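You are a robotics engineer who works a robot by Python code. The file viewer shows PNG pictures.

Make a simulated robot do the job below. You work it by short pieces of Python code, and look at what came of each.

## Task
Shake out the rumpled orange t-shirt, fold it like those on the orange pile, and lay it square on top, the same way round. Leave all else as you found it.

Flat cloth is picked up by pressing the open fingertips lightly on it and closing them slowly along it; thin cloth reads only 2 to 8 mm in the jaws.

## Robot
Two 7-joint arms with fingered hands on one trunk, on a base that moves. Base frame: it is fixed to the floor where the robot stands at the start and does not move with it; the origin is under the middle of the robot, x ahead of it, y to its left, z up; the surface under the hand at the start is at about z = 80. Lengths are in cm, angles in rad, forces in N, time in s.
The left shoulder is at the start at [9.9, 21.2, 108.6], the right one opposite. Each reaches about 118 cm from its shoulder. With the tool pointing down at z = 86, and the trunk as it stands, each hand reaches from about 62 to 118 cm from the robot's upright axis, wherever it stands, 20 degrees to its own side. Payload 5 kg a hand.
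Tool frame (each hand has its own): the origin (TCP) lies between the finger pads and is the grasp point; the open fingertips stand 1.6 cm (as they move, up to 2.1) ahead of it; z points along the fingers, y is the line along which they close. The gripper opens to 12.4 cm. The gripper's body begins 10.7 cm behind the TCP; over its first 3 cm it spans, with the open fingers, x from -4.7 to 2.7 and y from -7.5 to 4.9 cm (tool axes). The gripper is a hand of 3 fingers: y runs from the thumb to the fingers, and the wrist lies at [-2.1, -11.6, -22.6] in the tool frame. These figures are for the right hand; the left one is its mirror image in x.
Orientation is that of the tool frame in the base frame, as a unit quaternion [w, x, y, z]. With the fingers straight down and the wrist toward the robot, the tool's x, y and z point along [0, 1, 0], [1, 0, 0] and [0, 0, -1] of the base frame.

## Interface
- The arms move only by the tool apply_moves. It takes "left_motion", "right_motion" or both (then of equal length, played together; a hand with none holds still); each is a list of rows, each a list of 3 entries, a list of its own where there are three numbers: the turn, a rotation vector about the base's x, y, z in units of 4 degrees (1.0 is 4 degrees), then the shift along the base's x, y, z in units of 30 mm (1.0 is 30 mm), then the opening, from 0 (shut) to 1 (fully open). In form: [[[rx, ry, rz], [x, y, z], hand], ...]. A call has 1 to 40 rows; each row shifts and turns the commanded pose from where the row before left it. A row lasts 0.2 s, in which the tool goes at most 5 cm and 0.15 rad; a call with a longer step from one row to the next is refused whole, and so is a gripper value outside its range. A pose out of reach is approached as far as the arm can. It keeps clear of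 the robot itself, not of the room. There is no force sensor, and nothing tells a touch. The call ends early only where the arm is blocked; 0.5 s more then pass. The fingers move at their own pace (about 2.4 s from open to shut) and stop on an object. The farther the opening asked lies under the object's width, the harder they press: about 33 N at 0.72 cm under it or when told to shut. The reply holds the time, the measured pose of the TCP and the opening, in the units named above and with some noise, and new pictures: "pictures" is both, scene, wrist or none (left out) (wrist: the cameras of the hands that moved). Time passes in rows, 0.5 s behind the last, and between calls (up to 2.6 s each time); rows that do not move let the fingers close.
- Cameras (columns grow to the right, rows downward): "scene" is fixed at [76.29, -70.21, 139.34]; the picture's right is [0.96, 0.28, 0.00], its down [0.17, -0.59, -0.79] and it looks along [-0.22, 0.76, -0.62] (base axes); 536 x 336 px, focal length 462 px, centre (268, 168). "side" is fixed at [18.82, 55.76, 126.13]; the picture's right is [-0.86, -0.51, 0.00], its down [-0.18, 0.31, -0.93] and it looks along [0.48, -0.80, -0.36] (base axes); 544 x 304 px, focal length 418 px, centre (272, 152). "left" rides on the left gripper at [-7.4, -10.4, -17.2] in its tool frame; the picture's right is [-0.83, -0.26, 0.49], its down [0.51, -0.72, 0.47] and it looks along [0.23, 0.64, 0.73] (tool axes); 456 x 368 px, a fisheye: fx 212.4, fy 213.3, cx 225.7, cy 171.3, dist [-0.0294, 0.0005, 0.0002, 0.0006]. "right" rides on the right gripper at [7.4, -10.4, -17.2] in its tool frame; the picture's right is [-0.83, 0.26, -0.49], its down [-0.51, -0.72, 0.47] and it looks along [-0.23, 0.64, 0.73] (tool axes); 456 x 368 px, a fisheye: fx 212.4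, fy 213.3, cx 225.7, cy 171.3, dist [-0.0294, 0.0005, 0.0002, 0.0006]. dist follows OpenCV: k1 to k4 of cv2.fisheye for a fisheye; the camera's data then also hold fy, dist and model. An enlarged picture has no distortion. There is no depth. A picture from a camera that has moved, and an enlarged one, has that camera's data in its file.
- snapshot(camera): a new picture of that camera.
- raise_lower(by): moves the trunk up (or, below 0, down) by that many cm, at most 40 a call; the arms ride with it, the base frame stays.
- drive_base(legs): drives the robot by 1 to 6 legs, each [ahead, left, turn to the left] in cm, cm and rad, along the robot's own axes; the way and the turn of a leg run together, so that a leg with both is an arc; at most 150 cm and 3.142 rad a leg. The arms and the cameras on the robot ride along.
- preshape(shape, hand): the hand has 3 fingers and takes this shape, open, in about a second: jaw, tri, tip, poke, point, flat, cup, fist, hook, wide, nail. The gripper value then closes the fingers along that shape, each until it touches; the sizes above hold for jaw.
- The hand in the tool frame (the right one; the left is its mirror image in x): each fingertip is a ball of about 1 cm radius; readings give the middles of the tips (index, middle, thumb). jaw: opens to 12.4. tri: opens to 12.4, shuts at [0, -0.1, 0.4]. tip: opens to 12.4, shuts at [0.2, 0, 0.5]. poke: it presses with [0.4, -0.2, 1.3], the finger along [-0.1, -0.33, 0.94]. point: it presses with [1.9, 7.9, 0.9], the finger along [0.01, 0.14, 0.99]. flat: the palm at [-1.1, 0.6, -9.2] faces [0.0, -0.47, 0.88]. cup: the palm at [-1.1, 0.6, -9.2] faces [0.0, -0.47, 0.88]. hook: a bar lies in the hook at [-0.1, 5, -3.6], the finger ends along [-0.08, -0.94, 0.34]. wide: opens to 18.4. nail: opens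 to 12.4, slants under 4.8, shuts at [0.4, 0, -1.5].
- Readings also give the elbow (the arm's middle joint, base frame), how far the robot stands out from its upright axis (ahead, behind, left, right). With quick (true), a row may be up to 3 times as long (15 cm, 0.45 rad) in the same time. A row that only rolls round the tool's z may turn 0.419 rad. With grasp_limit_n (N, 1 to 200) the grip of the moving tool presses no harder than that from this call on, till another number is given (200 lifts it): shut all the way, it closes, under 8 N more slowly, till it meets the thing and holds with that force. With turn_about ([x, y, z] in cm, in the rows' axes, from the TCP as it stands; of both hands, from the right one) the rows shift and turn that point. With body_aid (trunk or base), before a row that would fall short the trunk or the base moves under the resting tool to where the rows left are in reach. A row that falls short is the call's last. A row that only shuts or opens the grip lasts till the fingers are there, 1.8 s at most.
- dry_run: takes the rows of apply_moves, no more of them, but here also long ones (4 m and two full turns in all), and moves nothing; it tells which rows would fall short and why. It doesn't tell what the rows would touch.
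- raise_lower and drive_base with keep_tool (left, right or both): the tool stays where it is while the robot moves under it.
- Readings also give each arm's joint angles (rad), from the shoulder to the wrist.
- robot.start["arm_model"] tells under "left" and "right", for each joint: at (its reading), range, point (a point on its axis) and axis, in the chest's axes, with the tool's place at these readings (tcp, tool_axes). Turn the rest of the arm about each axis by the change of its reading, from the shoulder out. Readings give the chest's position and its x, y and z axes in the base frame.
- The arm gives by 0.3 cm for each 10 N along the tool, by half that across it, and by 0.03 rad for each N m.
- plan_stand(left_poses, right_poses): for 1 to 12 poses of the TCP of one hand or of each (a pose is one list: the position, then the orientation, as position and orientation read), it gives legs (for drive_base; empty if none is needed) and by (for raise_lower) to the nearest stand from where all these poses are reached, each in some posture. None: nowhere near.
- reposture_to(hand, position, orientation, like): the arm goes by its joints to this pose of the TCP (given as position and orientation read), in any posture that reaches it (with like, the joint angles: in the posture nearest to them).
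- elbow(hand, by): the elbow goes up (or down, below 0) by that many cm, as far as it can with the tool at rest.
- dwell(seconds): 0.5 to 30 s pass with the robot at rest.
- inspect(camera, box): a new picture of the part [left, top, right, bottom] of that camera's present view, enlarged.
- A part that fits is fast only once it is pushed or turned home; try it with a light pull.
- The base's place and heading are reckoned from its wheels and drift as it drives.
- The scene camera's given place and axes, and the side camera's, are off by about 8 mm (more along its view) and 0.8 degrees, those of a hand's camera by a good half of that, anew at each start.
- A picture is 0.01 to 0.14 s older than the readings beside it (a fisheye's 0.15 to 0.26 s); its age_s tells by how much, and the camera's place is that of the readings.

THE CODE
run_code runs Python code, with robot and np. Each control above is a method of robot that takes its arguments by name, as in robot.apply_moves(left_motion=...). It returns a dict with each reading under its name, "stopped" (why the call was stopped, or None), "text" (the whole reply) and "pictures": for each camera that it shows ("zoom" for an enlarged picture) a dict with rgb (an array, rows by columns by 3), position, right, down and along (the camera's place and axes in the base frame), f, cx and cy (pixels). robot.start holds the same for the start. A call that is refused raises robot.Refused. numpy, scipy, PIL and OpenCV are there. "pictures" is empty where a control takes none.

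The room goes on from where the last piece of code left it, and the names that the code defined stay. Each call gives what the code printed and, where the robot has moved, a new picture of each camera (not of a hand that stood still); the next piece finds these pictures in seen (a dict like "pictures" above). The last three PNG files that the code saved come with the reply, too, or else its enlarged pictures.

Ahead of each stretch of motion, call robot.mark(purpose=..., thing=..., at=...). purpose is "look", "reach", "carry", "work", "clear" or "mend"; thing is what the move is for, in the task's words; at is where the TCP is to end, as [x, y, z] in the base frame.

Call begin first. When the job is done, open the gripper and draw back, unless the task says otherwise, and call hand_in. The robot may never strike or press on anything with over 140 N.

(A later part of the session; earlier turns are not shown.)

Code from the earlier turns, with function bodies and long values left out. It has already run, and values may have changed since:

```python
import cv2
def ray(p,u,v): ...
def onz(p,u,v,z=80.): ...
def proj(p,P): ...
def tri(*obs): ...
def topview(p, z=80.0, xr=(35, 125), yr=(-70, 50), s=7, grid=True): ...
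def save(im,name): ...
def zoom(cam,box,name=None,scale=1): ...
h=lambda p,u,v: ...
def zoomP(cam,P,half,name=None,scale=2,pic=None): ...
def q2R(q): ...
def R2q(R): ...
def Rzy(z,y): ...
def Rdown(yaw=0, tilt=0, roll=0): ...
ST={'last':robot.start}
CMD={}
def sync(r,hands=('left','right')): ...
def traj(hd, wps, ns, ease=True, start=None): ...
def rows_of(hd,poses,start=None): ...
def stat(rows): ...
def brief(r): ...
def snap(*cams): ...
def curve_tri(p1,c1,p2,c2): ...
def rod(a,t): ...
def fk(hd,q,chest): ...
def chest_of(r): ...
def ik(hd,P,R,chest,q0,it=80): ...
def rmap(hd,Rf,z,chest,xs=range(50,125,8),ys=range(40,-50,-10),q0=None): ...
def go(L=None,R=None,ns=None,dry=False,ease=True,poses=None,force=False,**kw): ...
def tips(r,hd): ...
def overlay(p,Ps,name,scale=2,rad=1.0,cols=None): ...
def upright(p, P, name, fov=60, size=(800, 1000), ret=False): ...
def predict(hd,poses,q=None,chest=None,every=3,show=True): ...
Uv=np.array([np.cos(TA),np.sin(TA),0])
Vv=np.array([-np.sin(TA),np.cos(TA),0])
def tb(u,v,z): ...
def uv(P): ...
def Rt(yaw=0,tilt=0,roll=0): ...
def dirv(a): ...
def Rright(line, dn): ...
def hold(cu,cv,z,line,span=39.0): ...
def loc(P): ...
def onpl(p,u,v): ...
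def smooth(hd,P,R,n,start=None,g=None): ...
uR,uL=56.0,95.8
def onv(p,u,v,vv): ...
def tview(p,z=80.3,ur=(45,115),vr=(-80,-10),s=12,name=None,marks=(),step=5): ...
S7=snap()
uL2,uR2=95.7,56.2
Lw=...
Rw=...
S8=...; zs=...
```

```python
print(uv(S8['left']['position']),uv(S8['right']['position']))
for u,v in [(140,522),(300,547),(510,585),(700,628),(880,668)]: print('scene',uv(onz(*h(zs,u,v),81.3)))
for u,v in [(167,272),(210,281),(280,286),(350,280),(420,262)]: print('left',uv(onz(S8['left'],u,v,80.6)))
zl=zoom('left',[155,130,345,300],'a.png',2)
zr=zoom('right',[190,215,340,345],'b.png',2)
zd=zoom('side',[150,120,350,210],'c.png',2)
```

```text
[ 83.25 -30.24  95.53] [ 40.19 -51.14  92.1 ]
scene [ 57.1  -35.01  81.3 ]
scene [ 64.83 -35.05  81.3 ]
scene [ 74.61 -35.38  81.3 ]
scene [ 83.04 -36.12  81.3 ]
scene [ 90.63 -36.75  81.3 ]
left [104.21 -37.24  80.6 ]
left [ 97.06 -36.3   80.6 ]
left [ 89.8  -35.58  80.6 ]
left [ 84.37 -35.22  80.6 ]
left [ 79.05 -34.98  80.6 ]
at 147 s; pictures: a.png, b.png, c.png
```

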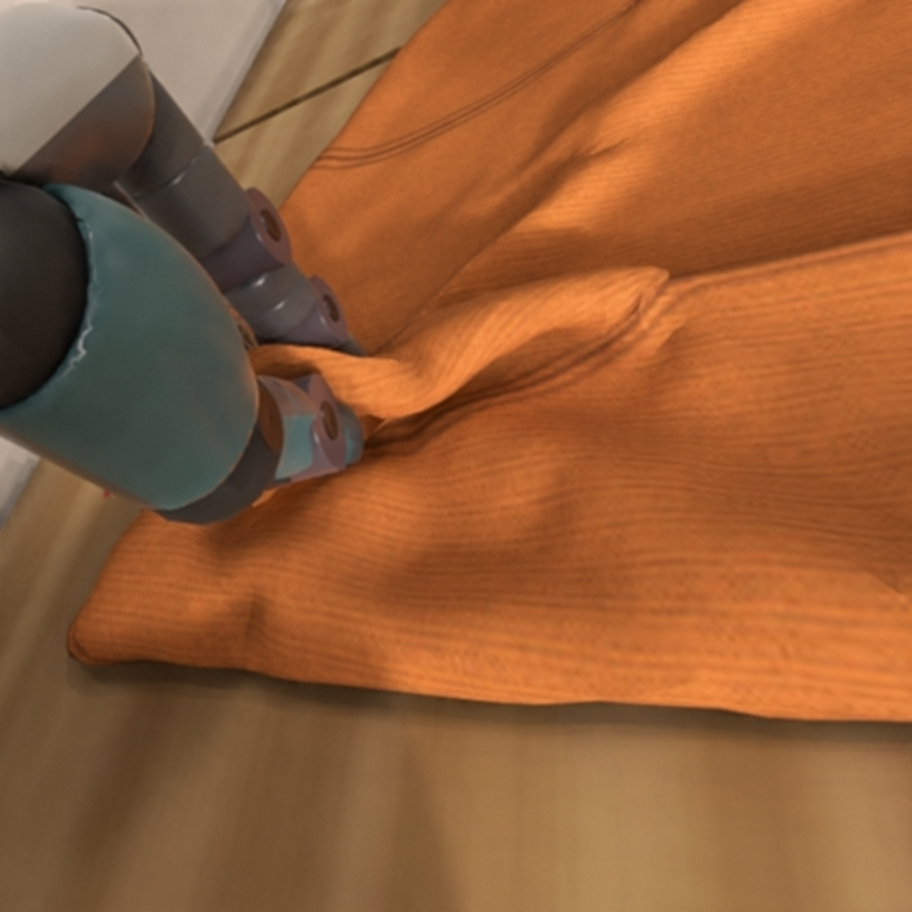

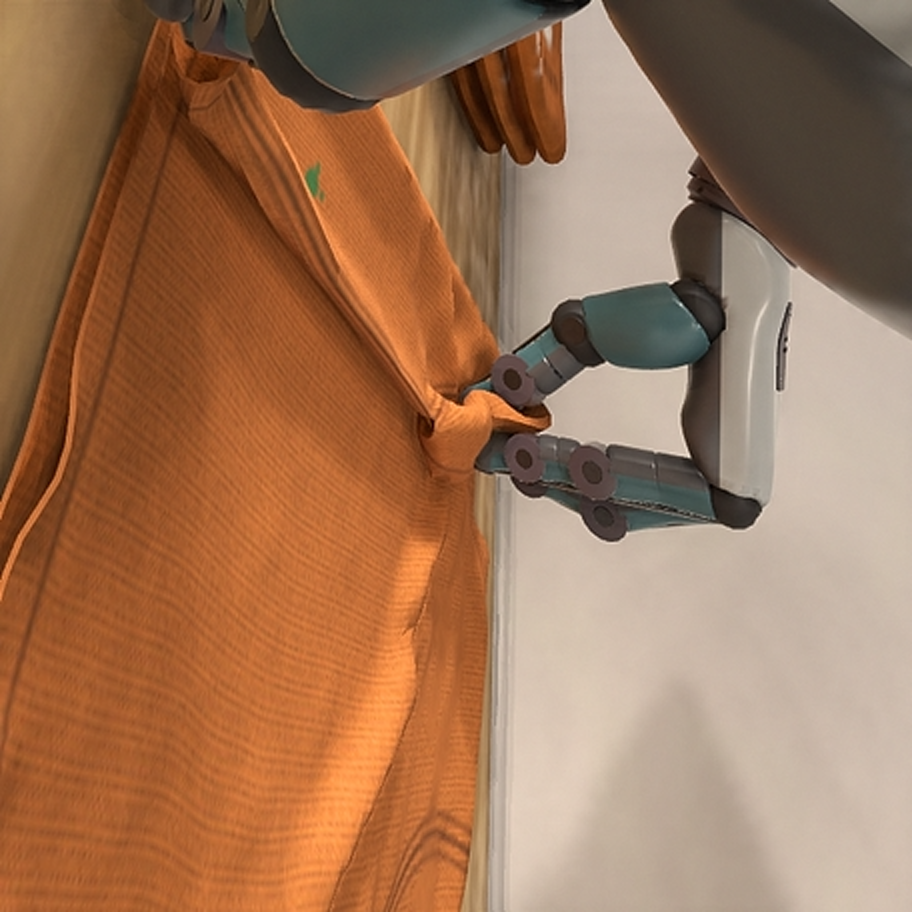

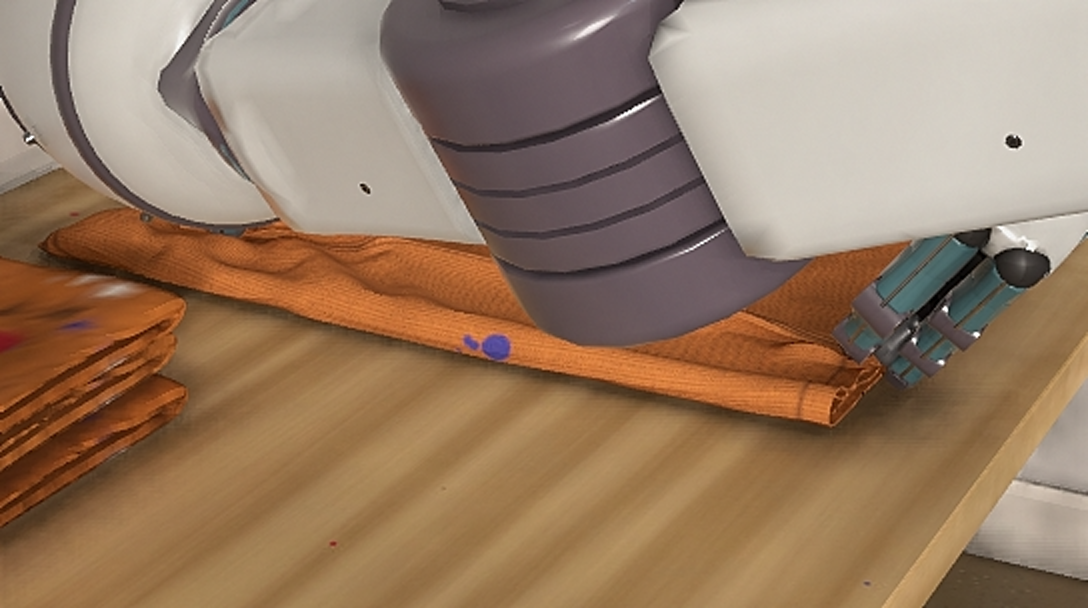

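```python
Lw=[(tb(uL2,-39.0,86.5),Rt(-78,18),0),(tb(uL2,-34.5,88.3),Rt(-85,15),0),(tb(uL2,-39.6,85.8),Rt(-85,18),0),(tb(uL2,-39.8,83.4),Rt(-85,20),0)]
Rw=[(tb(uR2,-38.0,85.0),Rright(0,56),0),(tb(uR2,-34.5,86.3),Rright(0,57),0),(tb(uR2,-38.5,84.5),Rright(0,55),0),(tb(uR2,-39.5,82.6),Rright(0,55),0)]
if go(L=Lw,R=Rw,ns=[3,4,4,3],dry=True):
    r=go(L=Lw,R=Rw,ns=[3,4,4,3])
    S8=snap(); tview(S8['left'],name='a.png',z=80.6)
    zr=zoom('right',[190,215,340,345],'b.png',2)
    zd=zoom('side',[150,120,350,210],'c.png',2)
```

```text
{'left': (14, 2.16, 0.048), 'right': (14, 1.59, 0.009)}
left hand would fall short: row 11, 13 (row 11: the arm is stretched; short by 0.5 cm and 0.0 rad; the last pose is in reach with the trunk moved by -5.0 cm; with body_aid the robot looks for a place from which the rows are in reach)
left fingertips at the last pose, as now bent (base frame): [[98.3, -30.4, 83.1], [100.9, -29.6, 83.1], [99.0, -28.6, 82.6]]
right fingertips at the last pose, as now bent (base frame): [[59.4, -33.7, 81.7], [61.5, -32.7, 82.9], [60.5, -33.7, 82.5]]
at 147 s; pictures: scene, side
```

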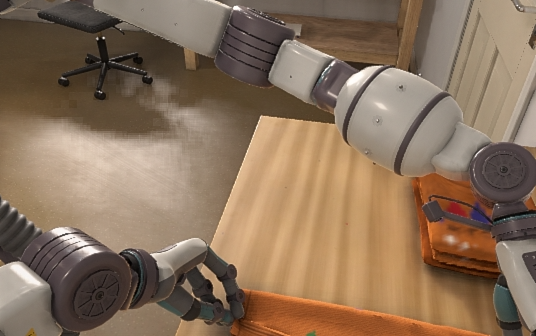

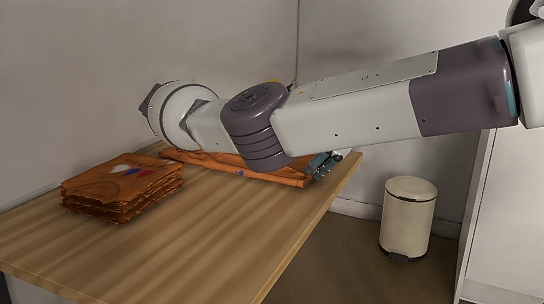

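```python
Lw=[(tb(uL2,-39.0,86.5),Rt(-78,18,5),0),(tb(uL2,-34.5,88.3),Rt(-85,15,10),0),(tb(uL2,-39.6,85.8),Rt(-85,18,12),0),(tb(uL2,-39.8,83.4),Rt(-85,20,12),0)]
if go(L=Lw,R=Rw,ns=[3,4,4,3],dry=True):
    r=go(L=Lw,R=Rw,ns=[3,4,4,3])
    S8=snap(); tview(S8['left'],name='a.png',z=80.6)
    zr=zoom('right',[190,215,340,345],'b.png',2)
    zd=zoom('side',[150,120,350,210],'c.png',2)
```

```text
{'left': (14, 2.16, 0.056), 'right': (14, 1.59, 0.009)}
every row is in reach
{'left': (14, 2.16, 0.056), 'right': (14, 1.59, 0.009)}
t 150.6 stopped None
  left [ 99.04 -29.58  83.43] z [ 0.26 -0.3  -0.92] y [ 0.11 -0.93  0.34] gap 0.0 q [ 1.71  0.08 -1.19  0.64  2.01 -0.92 -1.47] elb [ 52.64   2.74 106.43]
  right [ 59.94 -33.59  82.44] z [ 0.57  0.06 -0.82] y [-0.1   0.99  0.01] gap 0.0 q [ 1.09  1.16 -1.02  2.33  0.88 -0.69 -0.61] elb [ 30.31 -86.22 104.93]
at 151 s; pictures: scene, right, left, side, a.png, b.png, c.png
```

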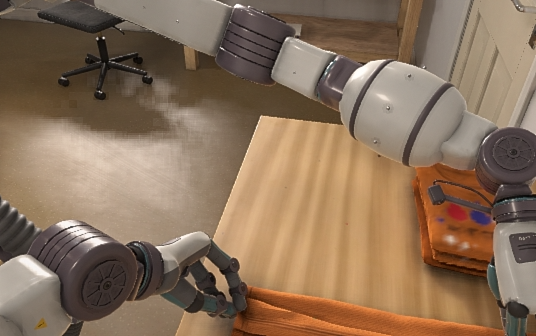

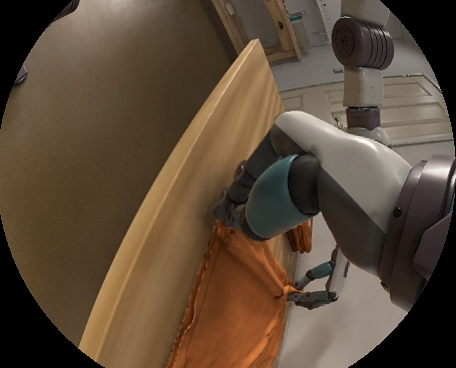

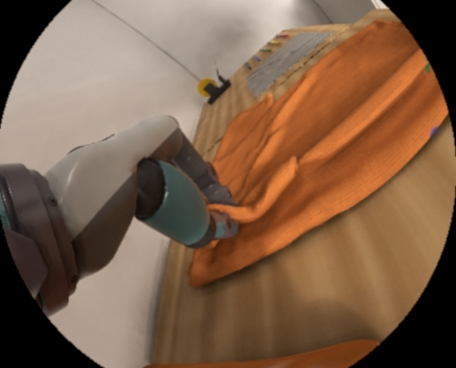

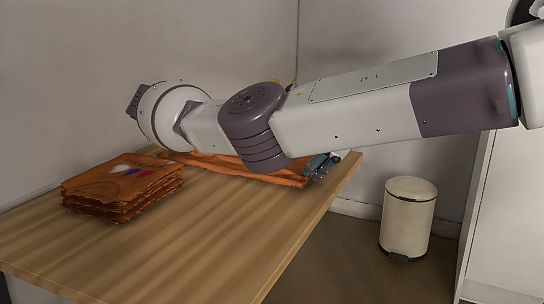

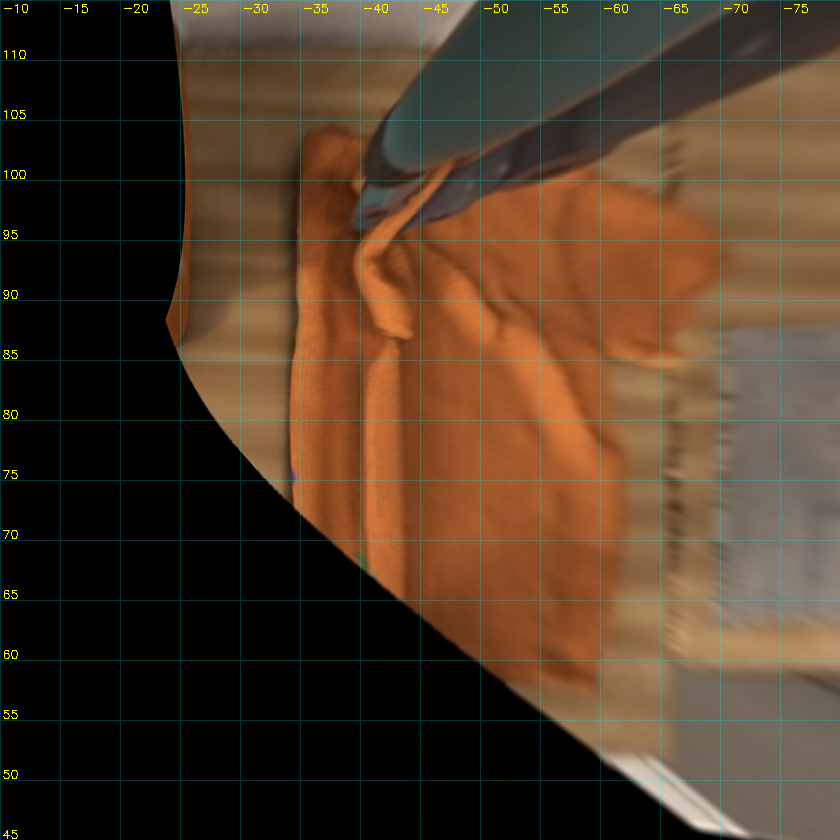

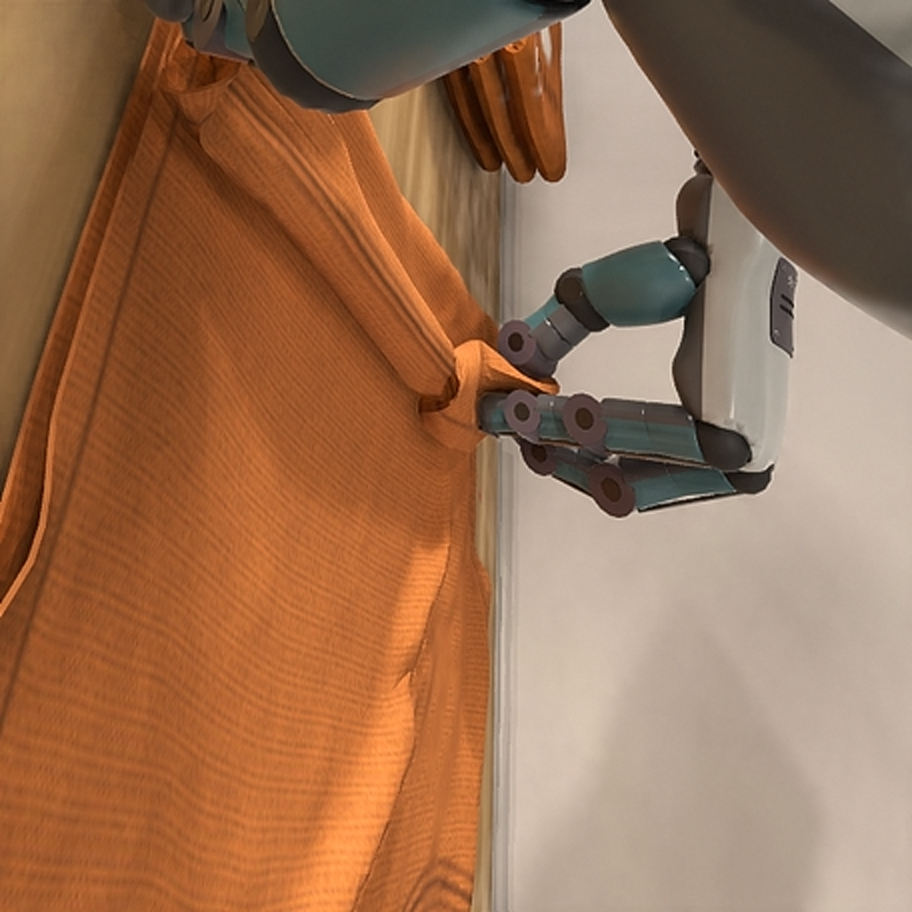

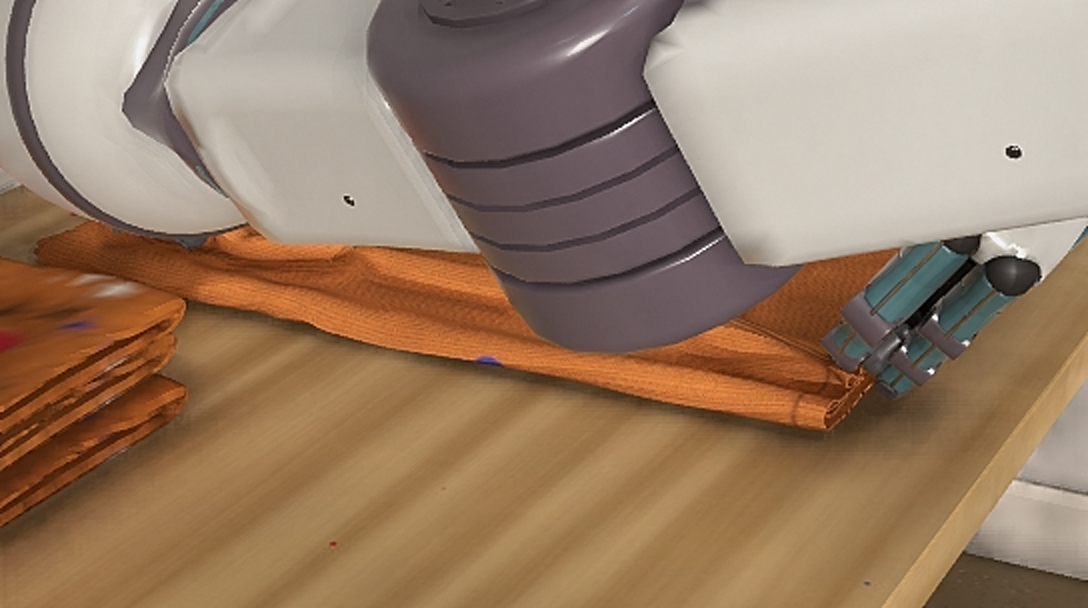

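```python
zR=CMD['right'][1].as_matrix()[:,2]
PLc,PRc=CMD['left'][0].copy(),CMD['right'][0].copy()
Lw=[(PLc+tb(0,-0.8,0),None,0.27),(PLc+tb(0,-1.5,7),None,0.3),(tb(93,-52,97),Rt(-55,25,0),0.4)]
Rw=[(PRc+tb(0,0.7,0),None,0.17),(PRc+tb(-3,0.7,5),None,0.2),(tb(57,-55,96),Rt(60,5,-10),0.4)]
predict('right',traj('right',Rw,[4,4,8]),every=4)
if go(L=Lw,R=Rw,ns=[4,4,8],dry=True):
    robot.mark(purpose='clear',thing='left flap of the t-shirt',at=list(Lw[-1][0]))
    r=go(L=Lw,R=Rw,ns=[4,4,8])
    S9=snap(); tview(S9['left'],name='a.png',z=80.4); tview(S9['right'],name='b.png',z=80.4)
```

```text
right 3 [ 59.89 -32.82  82.6 ] q [ 1.1   1.14 -1.02  2.34  0.87 -0.72 -0.6 ] e 0.0 elb [ 30.86 -85.4  104.45] wr [ 49.96 -45.48 102.29]
right 7 [ 56.91 -33.13  87.6 ] q [ 1.13  1.2  -0.97  2.46  0.9  -0.78 -0.53] e 0.001 elb [ 30.1  -86.77 107.04] wr [ 46.95 -45.79 107.27]
right 11 [ 59.63 -41.12  92.95] q [ 1.2   1.38 -0.87  2.39  1.27 -0.77 -0.44] e 0.0 elb [ 26.54 -90.   114.4 ] wr [ 51.01 -53.07 113.68]
right 15 [ 62.35 -48.85  96.  ] q [ 1.24  1.48 -0.82  2.25  1.58 -0.81 -0.41] e 0.001 elb [ 23.56 -91.35 118.69] wr [ 55.35 -60.51 117.51]
{'left': (16, 2.34, 0.07), 'right': (16, 3.32, 0.082)}
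every row is in reach
{'left': (16, 2.34, 0.07), 'right': (16, 3.32, 0.082)}
t 154.3 stopped None
  left [ 97.73 -42.08  97.  ] z [ 0.28 -0.33 -0.9 ] y [ 0.59 -0.69  0.43] gap 4.8 q [ 1.96  0.14 -1.59  1.09  1.52 -0.4  -0.04] elb [ 54.36   5.11 116.86]
  right [ 62.44 -48.85  95.97] z [ 0.2   0.01 -0.98] y [0.39 0.91 0.09] gap 4.84 q [ 1.22  1.48 -0.8   2.25  1.57 -0.81 -0.41] elb [ 23.59 -91.31 118.47]
at 155 s; pictures: scene, right, left, side, a.png, b.png
```

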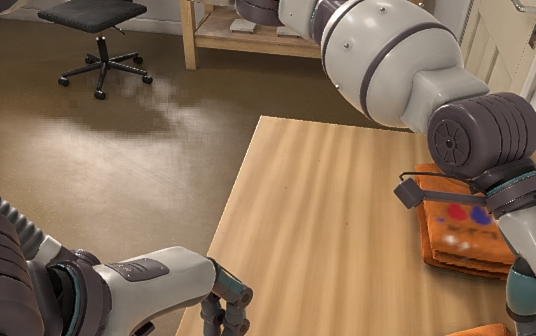

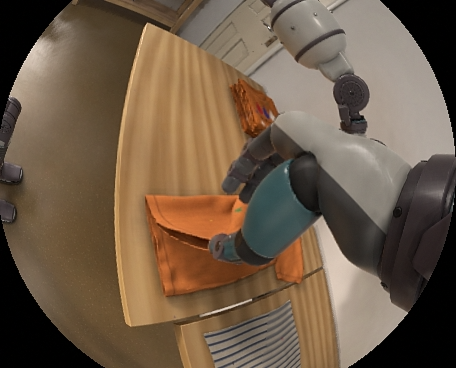

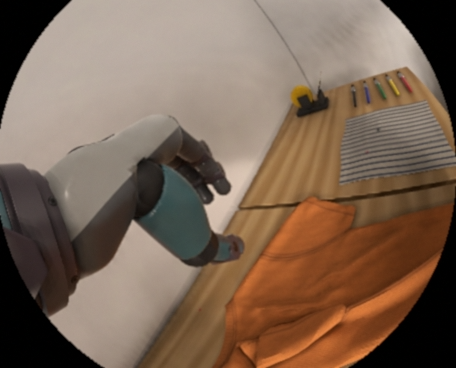

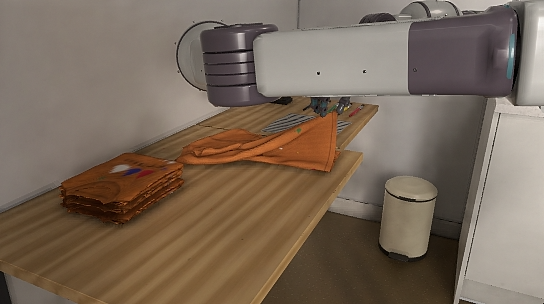

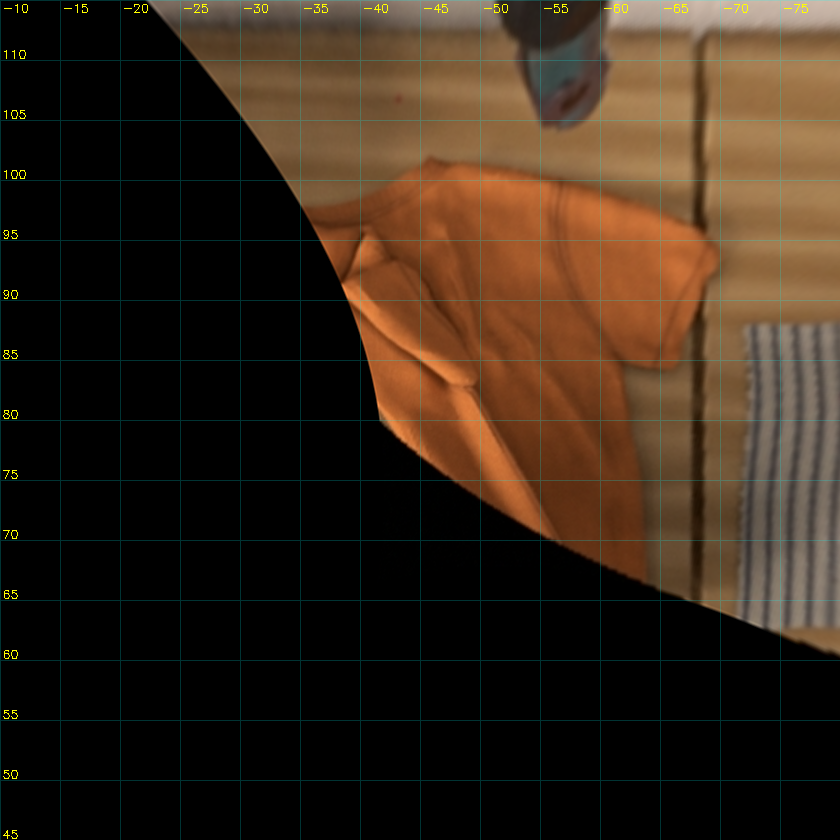

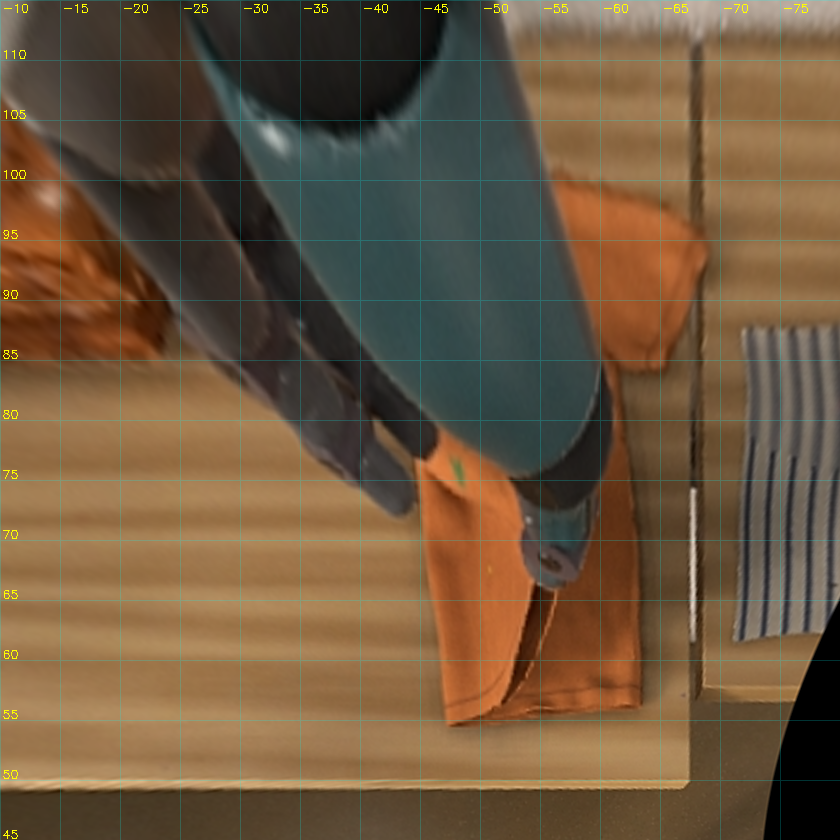

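```python
zr=zoom('right',[150,195,270,305],'a.png',2)
zd=zoom('side',[275,85,375,175],'b.png',2)
zd2=zoom('side',[165,95,365,185],'c.png',2)
print(uv(tips(ST['last'],'right')))
```

```text
[[ 58.09 -51.57  95.6 ]
 [ 60.24 -52.81  96.1 ]
 [ 55.5  -58.11  95.26]]
at 155 s; pictures: a.png, b.png, c.png
```

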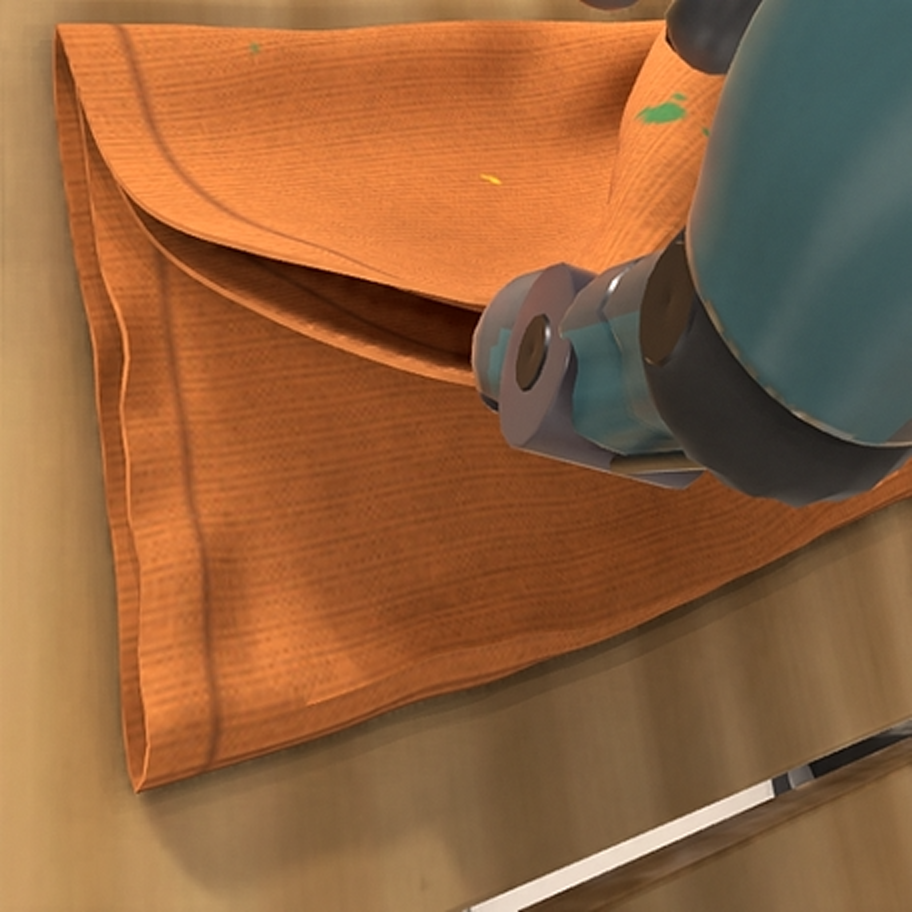

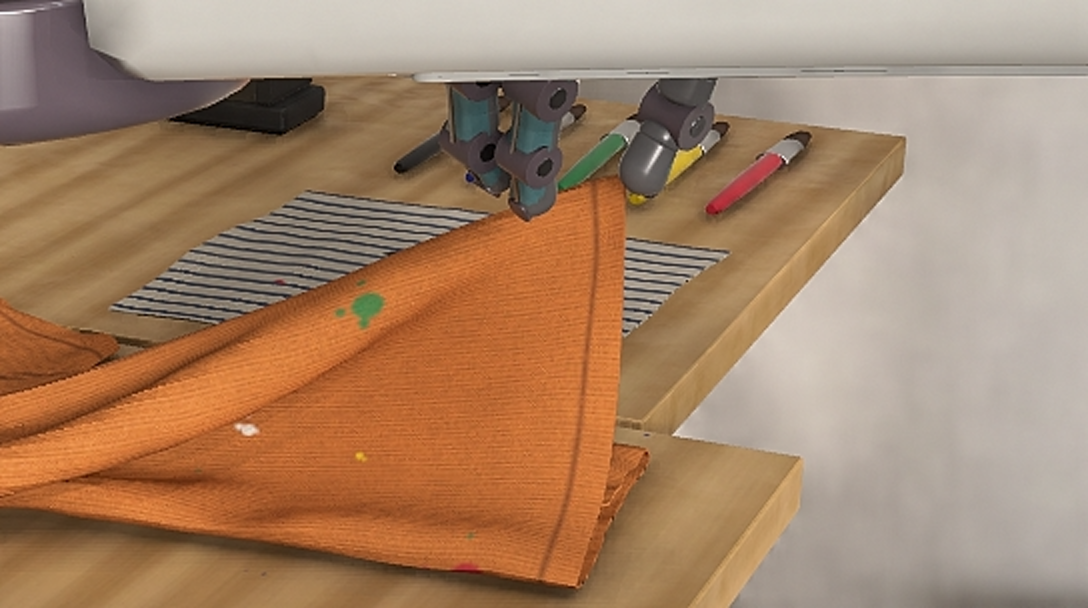

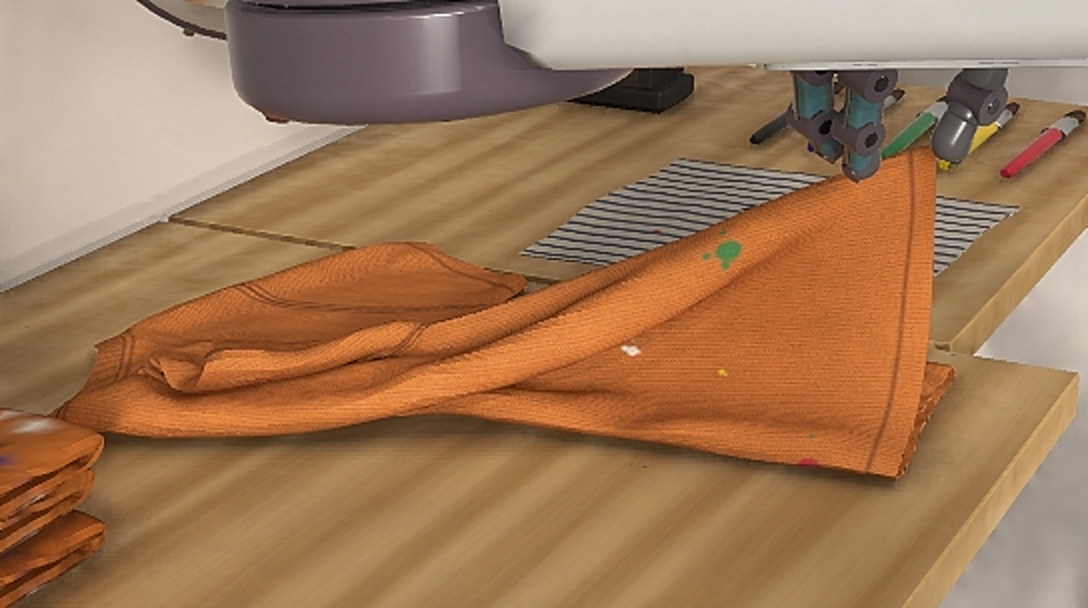

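```python
o=np.array([1.5,3.1,0.7]); T_=lambda u,v,z: tb(u+o[0],v+o[1],z+o[2])
Rw=[(T_(54.5,-45,94.5),None,0.4),(T_(53.5,-35.5,88),None,0.4),(T_(53.2,-29.5,83.2),None,0.4)]
Lw=[(tb(91,-40,99),Rt(-55,15,0),0.4),(tb(89,-30,99),Rt(-55,8,0),0.4),(tb(88,-27,98),Rt(-55,5,0),0.4)]
if go(L=Lw,R=Rw,ns=[5,4,4],dry=True):
    robot.mark(purpose='mend',thing='hem corner caught on the thumb',at=list(Rw[-1][0]))
    r=go(L=Lw,R=Rw,ns=[5,4,4])
    S9=snap(); tview(S9['left'],name='a.png',z=80.4)
    zs=zoomP('scene',tips(r,'right')[2],45,'b.png')
    zr=zoom('right',[170,205,260,295],'c.png',2)
```

```text
{'left': (13, 3.25, 0.035), 'right': (13, 3.47, 0.0)}
every row is in reach
{'left': (13, 3.25, 0.035), 'right': (13, 3.47, 0.0)}
t 157.6 stopped None
  left [ 90.07 -17.8   98.  ] z [ 0.06 -0.07 -1.  ] y [ 0.65 -0.75  0.09] gap 4.91 q [ 2.07  0.51 -1.63  1.39  1.67 -0.79 -0.13] elb [ 48.69  21.81 121.86]
  right [ 57.08 -20.62  83.81] z [ 0.2   0.01 -0.98] y [0.39 0.91 0.09] gap 4.98 q [ 1.2   0.8  -1.06  2.33  0.7  -1.14  0.22] elb [ 39.67 -74.66  96.19]
at 158 s; pictures: scene, right, left, side, a.png, b.png, c.png
```

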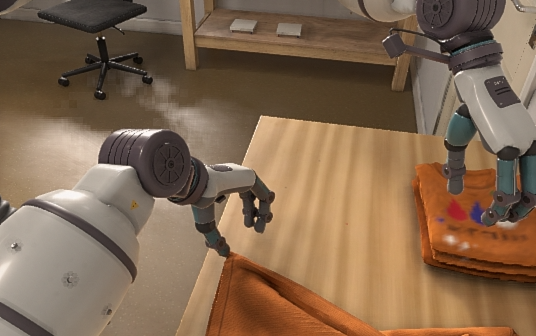

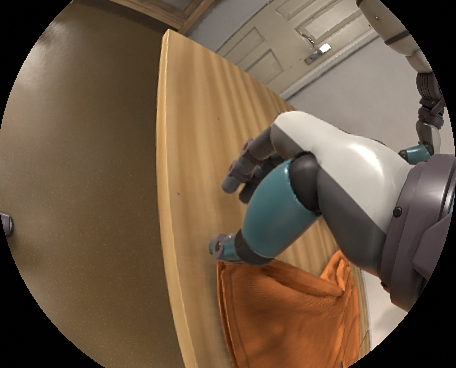

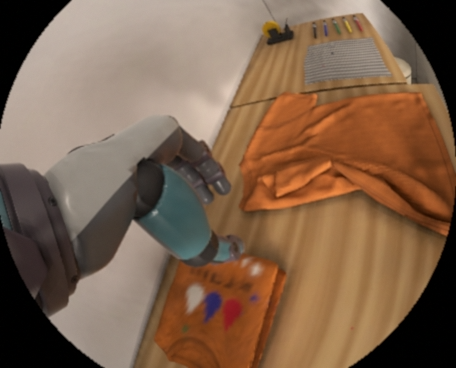

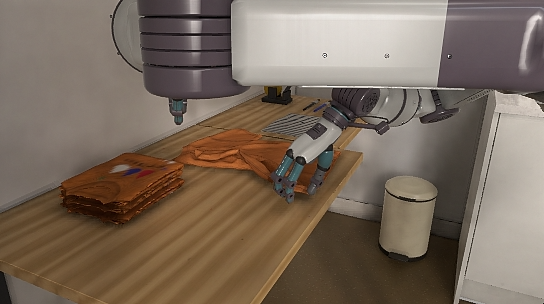

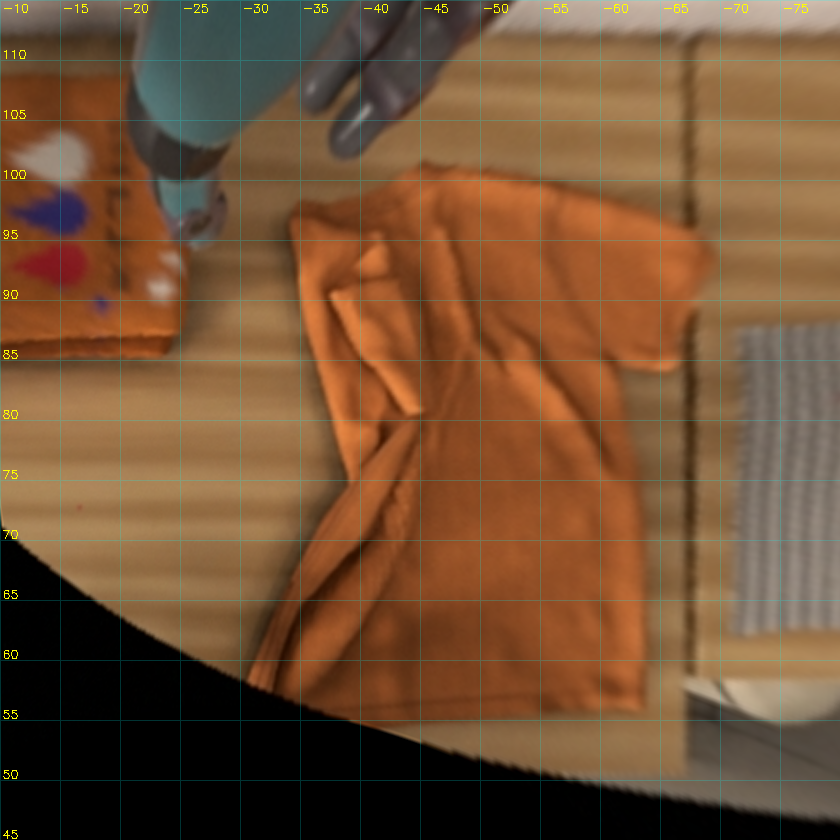

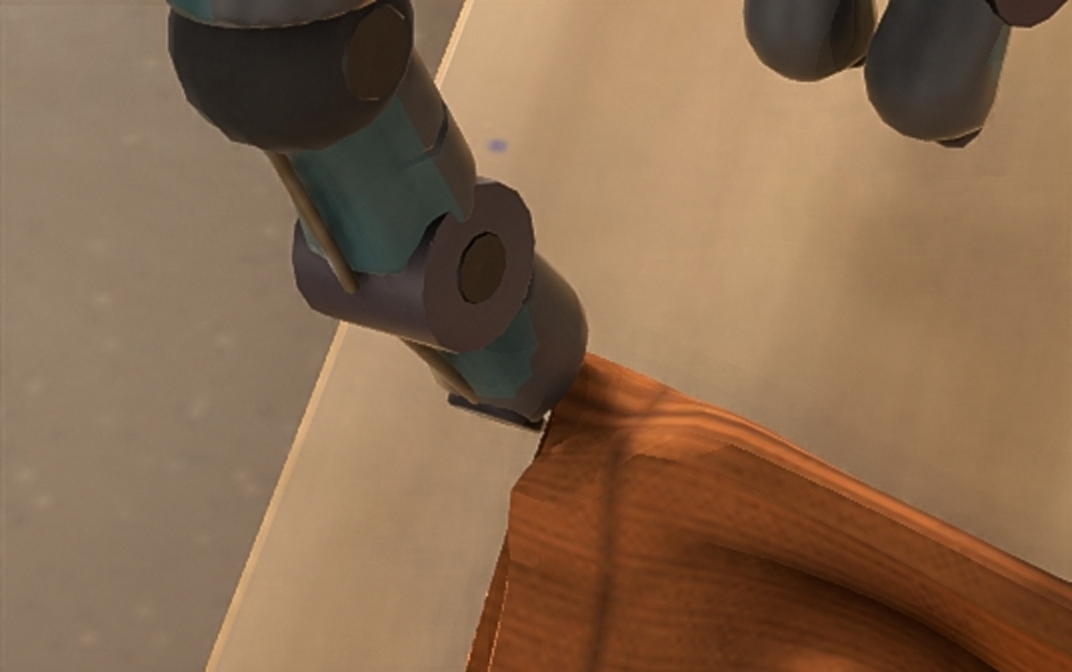

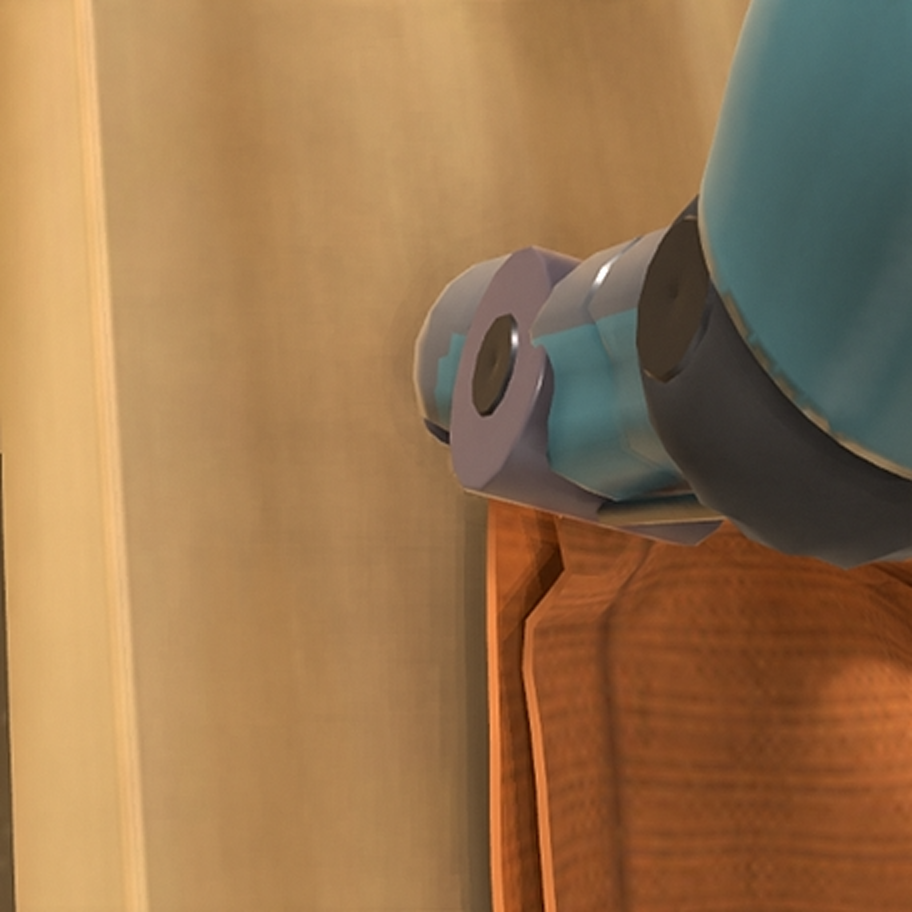

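```python
r=ST['last']; T=tips(r,'right')
zd=zoomP('side',T[2],22,'a.png')
zs=zoomP('scene',T[2],22,'b.png')
zl=zoom('left',[235,85,440,240],'c.png',2)
print(uv(T))
```

```text
[[ 55.62 -22.91  83.51]
 [ 57.81 -24.18  83.93]
 [ 52.99 -29.47  83.19]]
at 158 s; pictures: a.png, b.png, c.png
```

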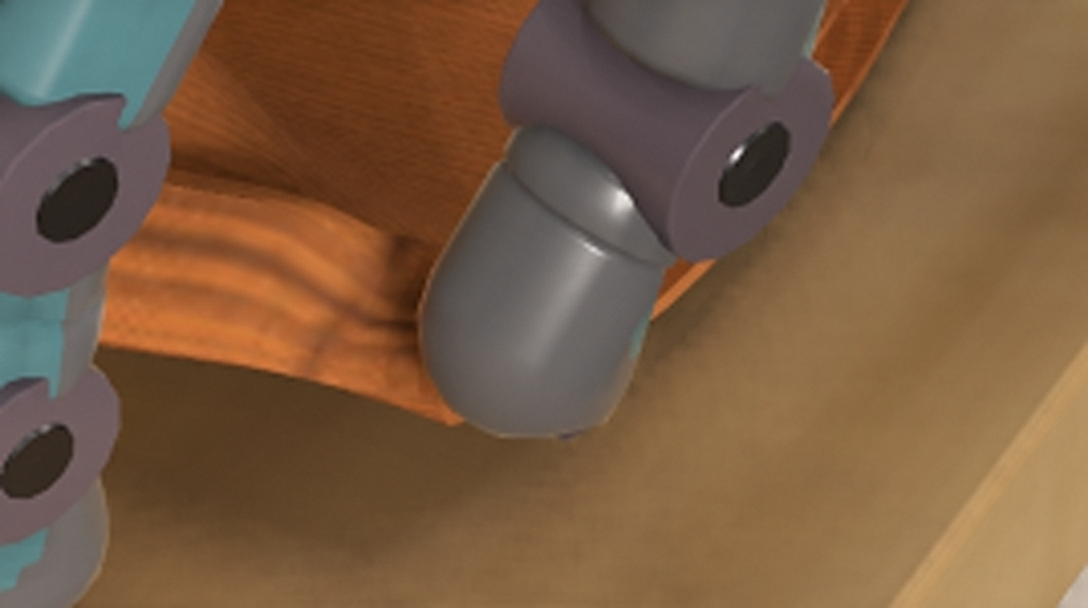

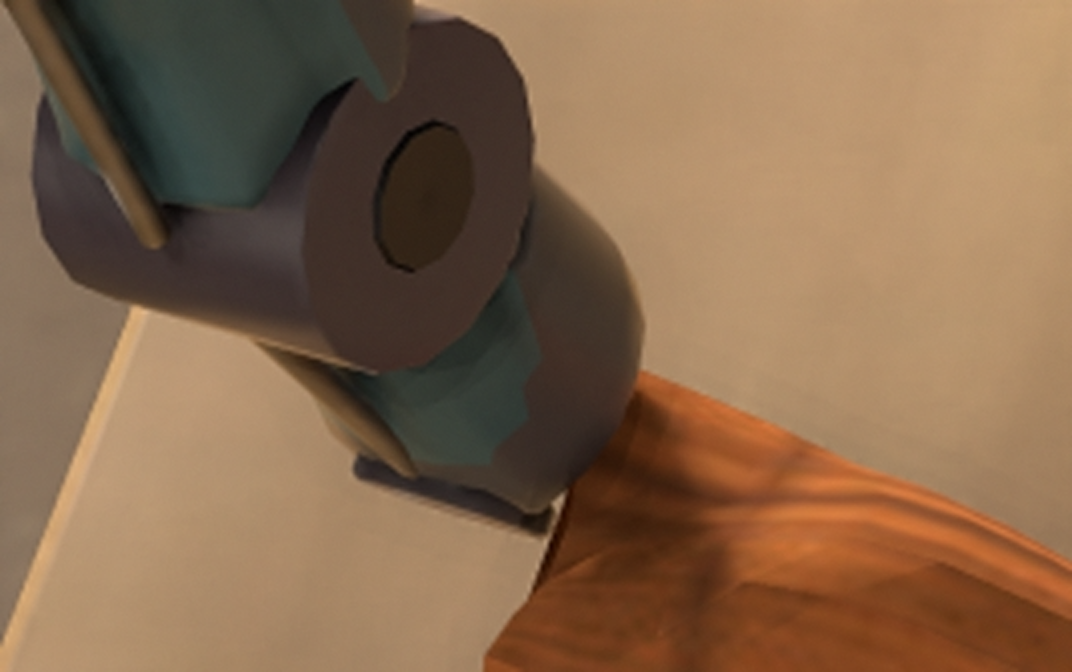

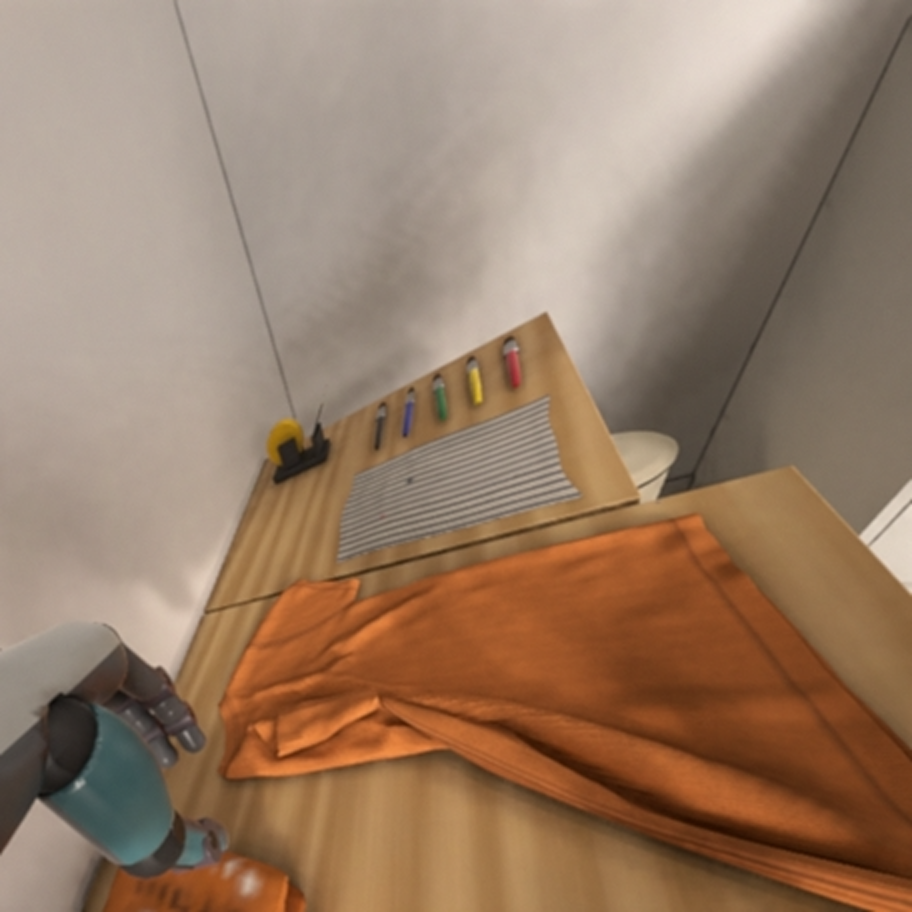

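```python
X,e=tri(h(zd,450,425),h(zs,640,370)); print(uv(X),e)
X,e=tri(h(zd,320,375),h(zs,805,440)); print('stitch',uv(X),e)
X,e=tri(h(zd,528,325),h(zs,535,370)); print('thumb',uv(X),e)
print(proj(zd,T[2])*2,proj(zs,T[2])*2)
```

```text
[ 53.57 -28.74  82.29] [0.12, 0.12]
stitch [ 54.92 -29.13  82.34] [0.24, 0.24]
thumb [ 53.1  -29.55  83.08] [0.12, 0.12]
[549.06 320.29] [540.31 345.97]
at 158 s; pictures: none, as the robot has not moved
```

```python
zl=zoom('left',[235,135,345,215],'a.png',2)
zd=zoom('side',[175,120,275,180],'b.png',2)
zr=zoom('right',[300,235,375,345],'c.png',2)
```

```text
at 158 s; pictures: a.png, b.png, c.png
```

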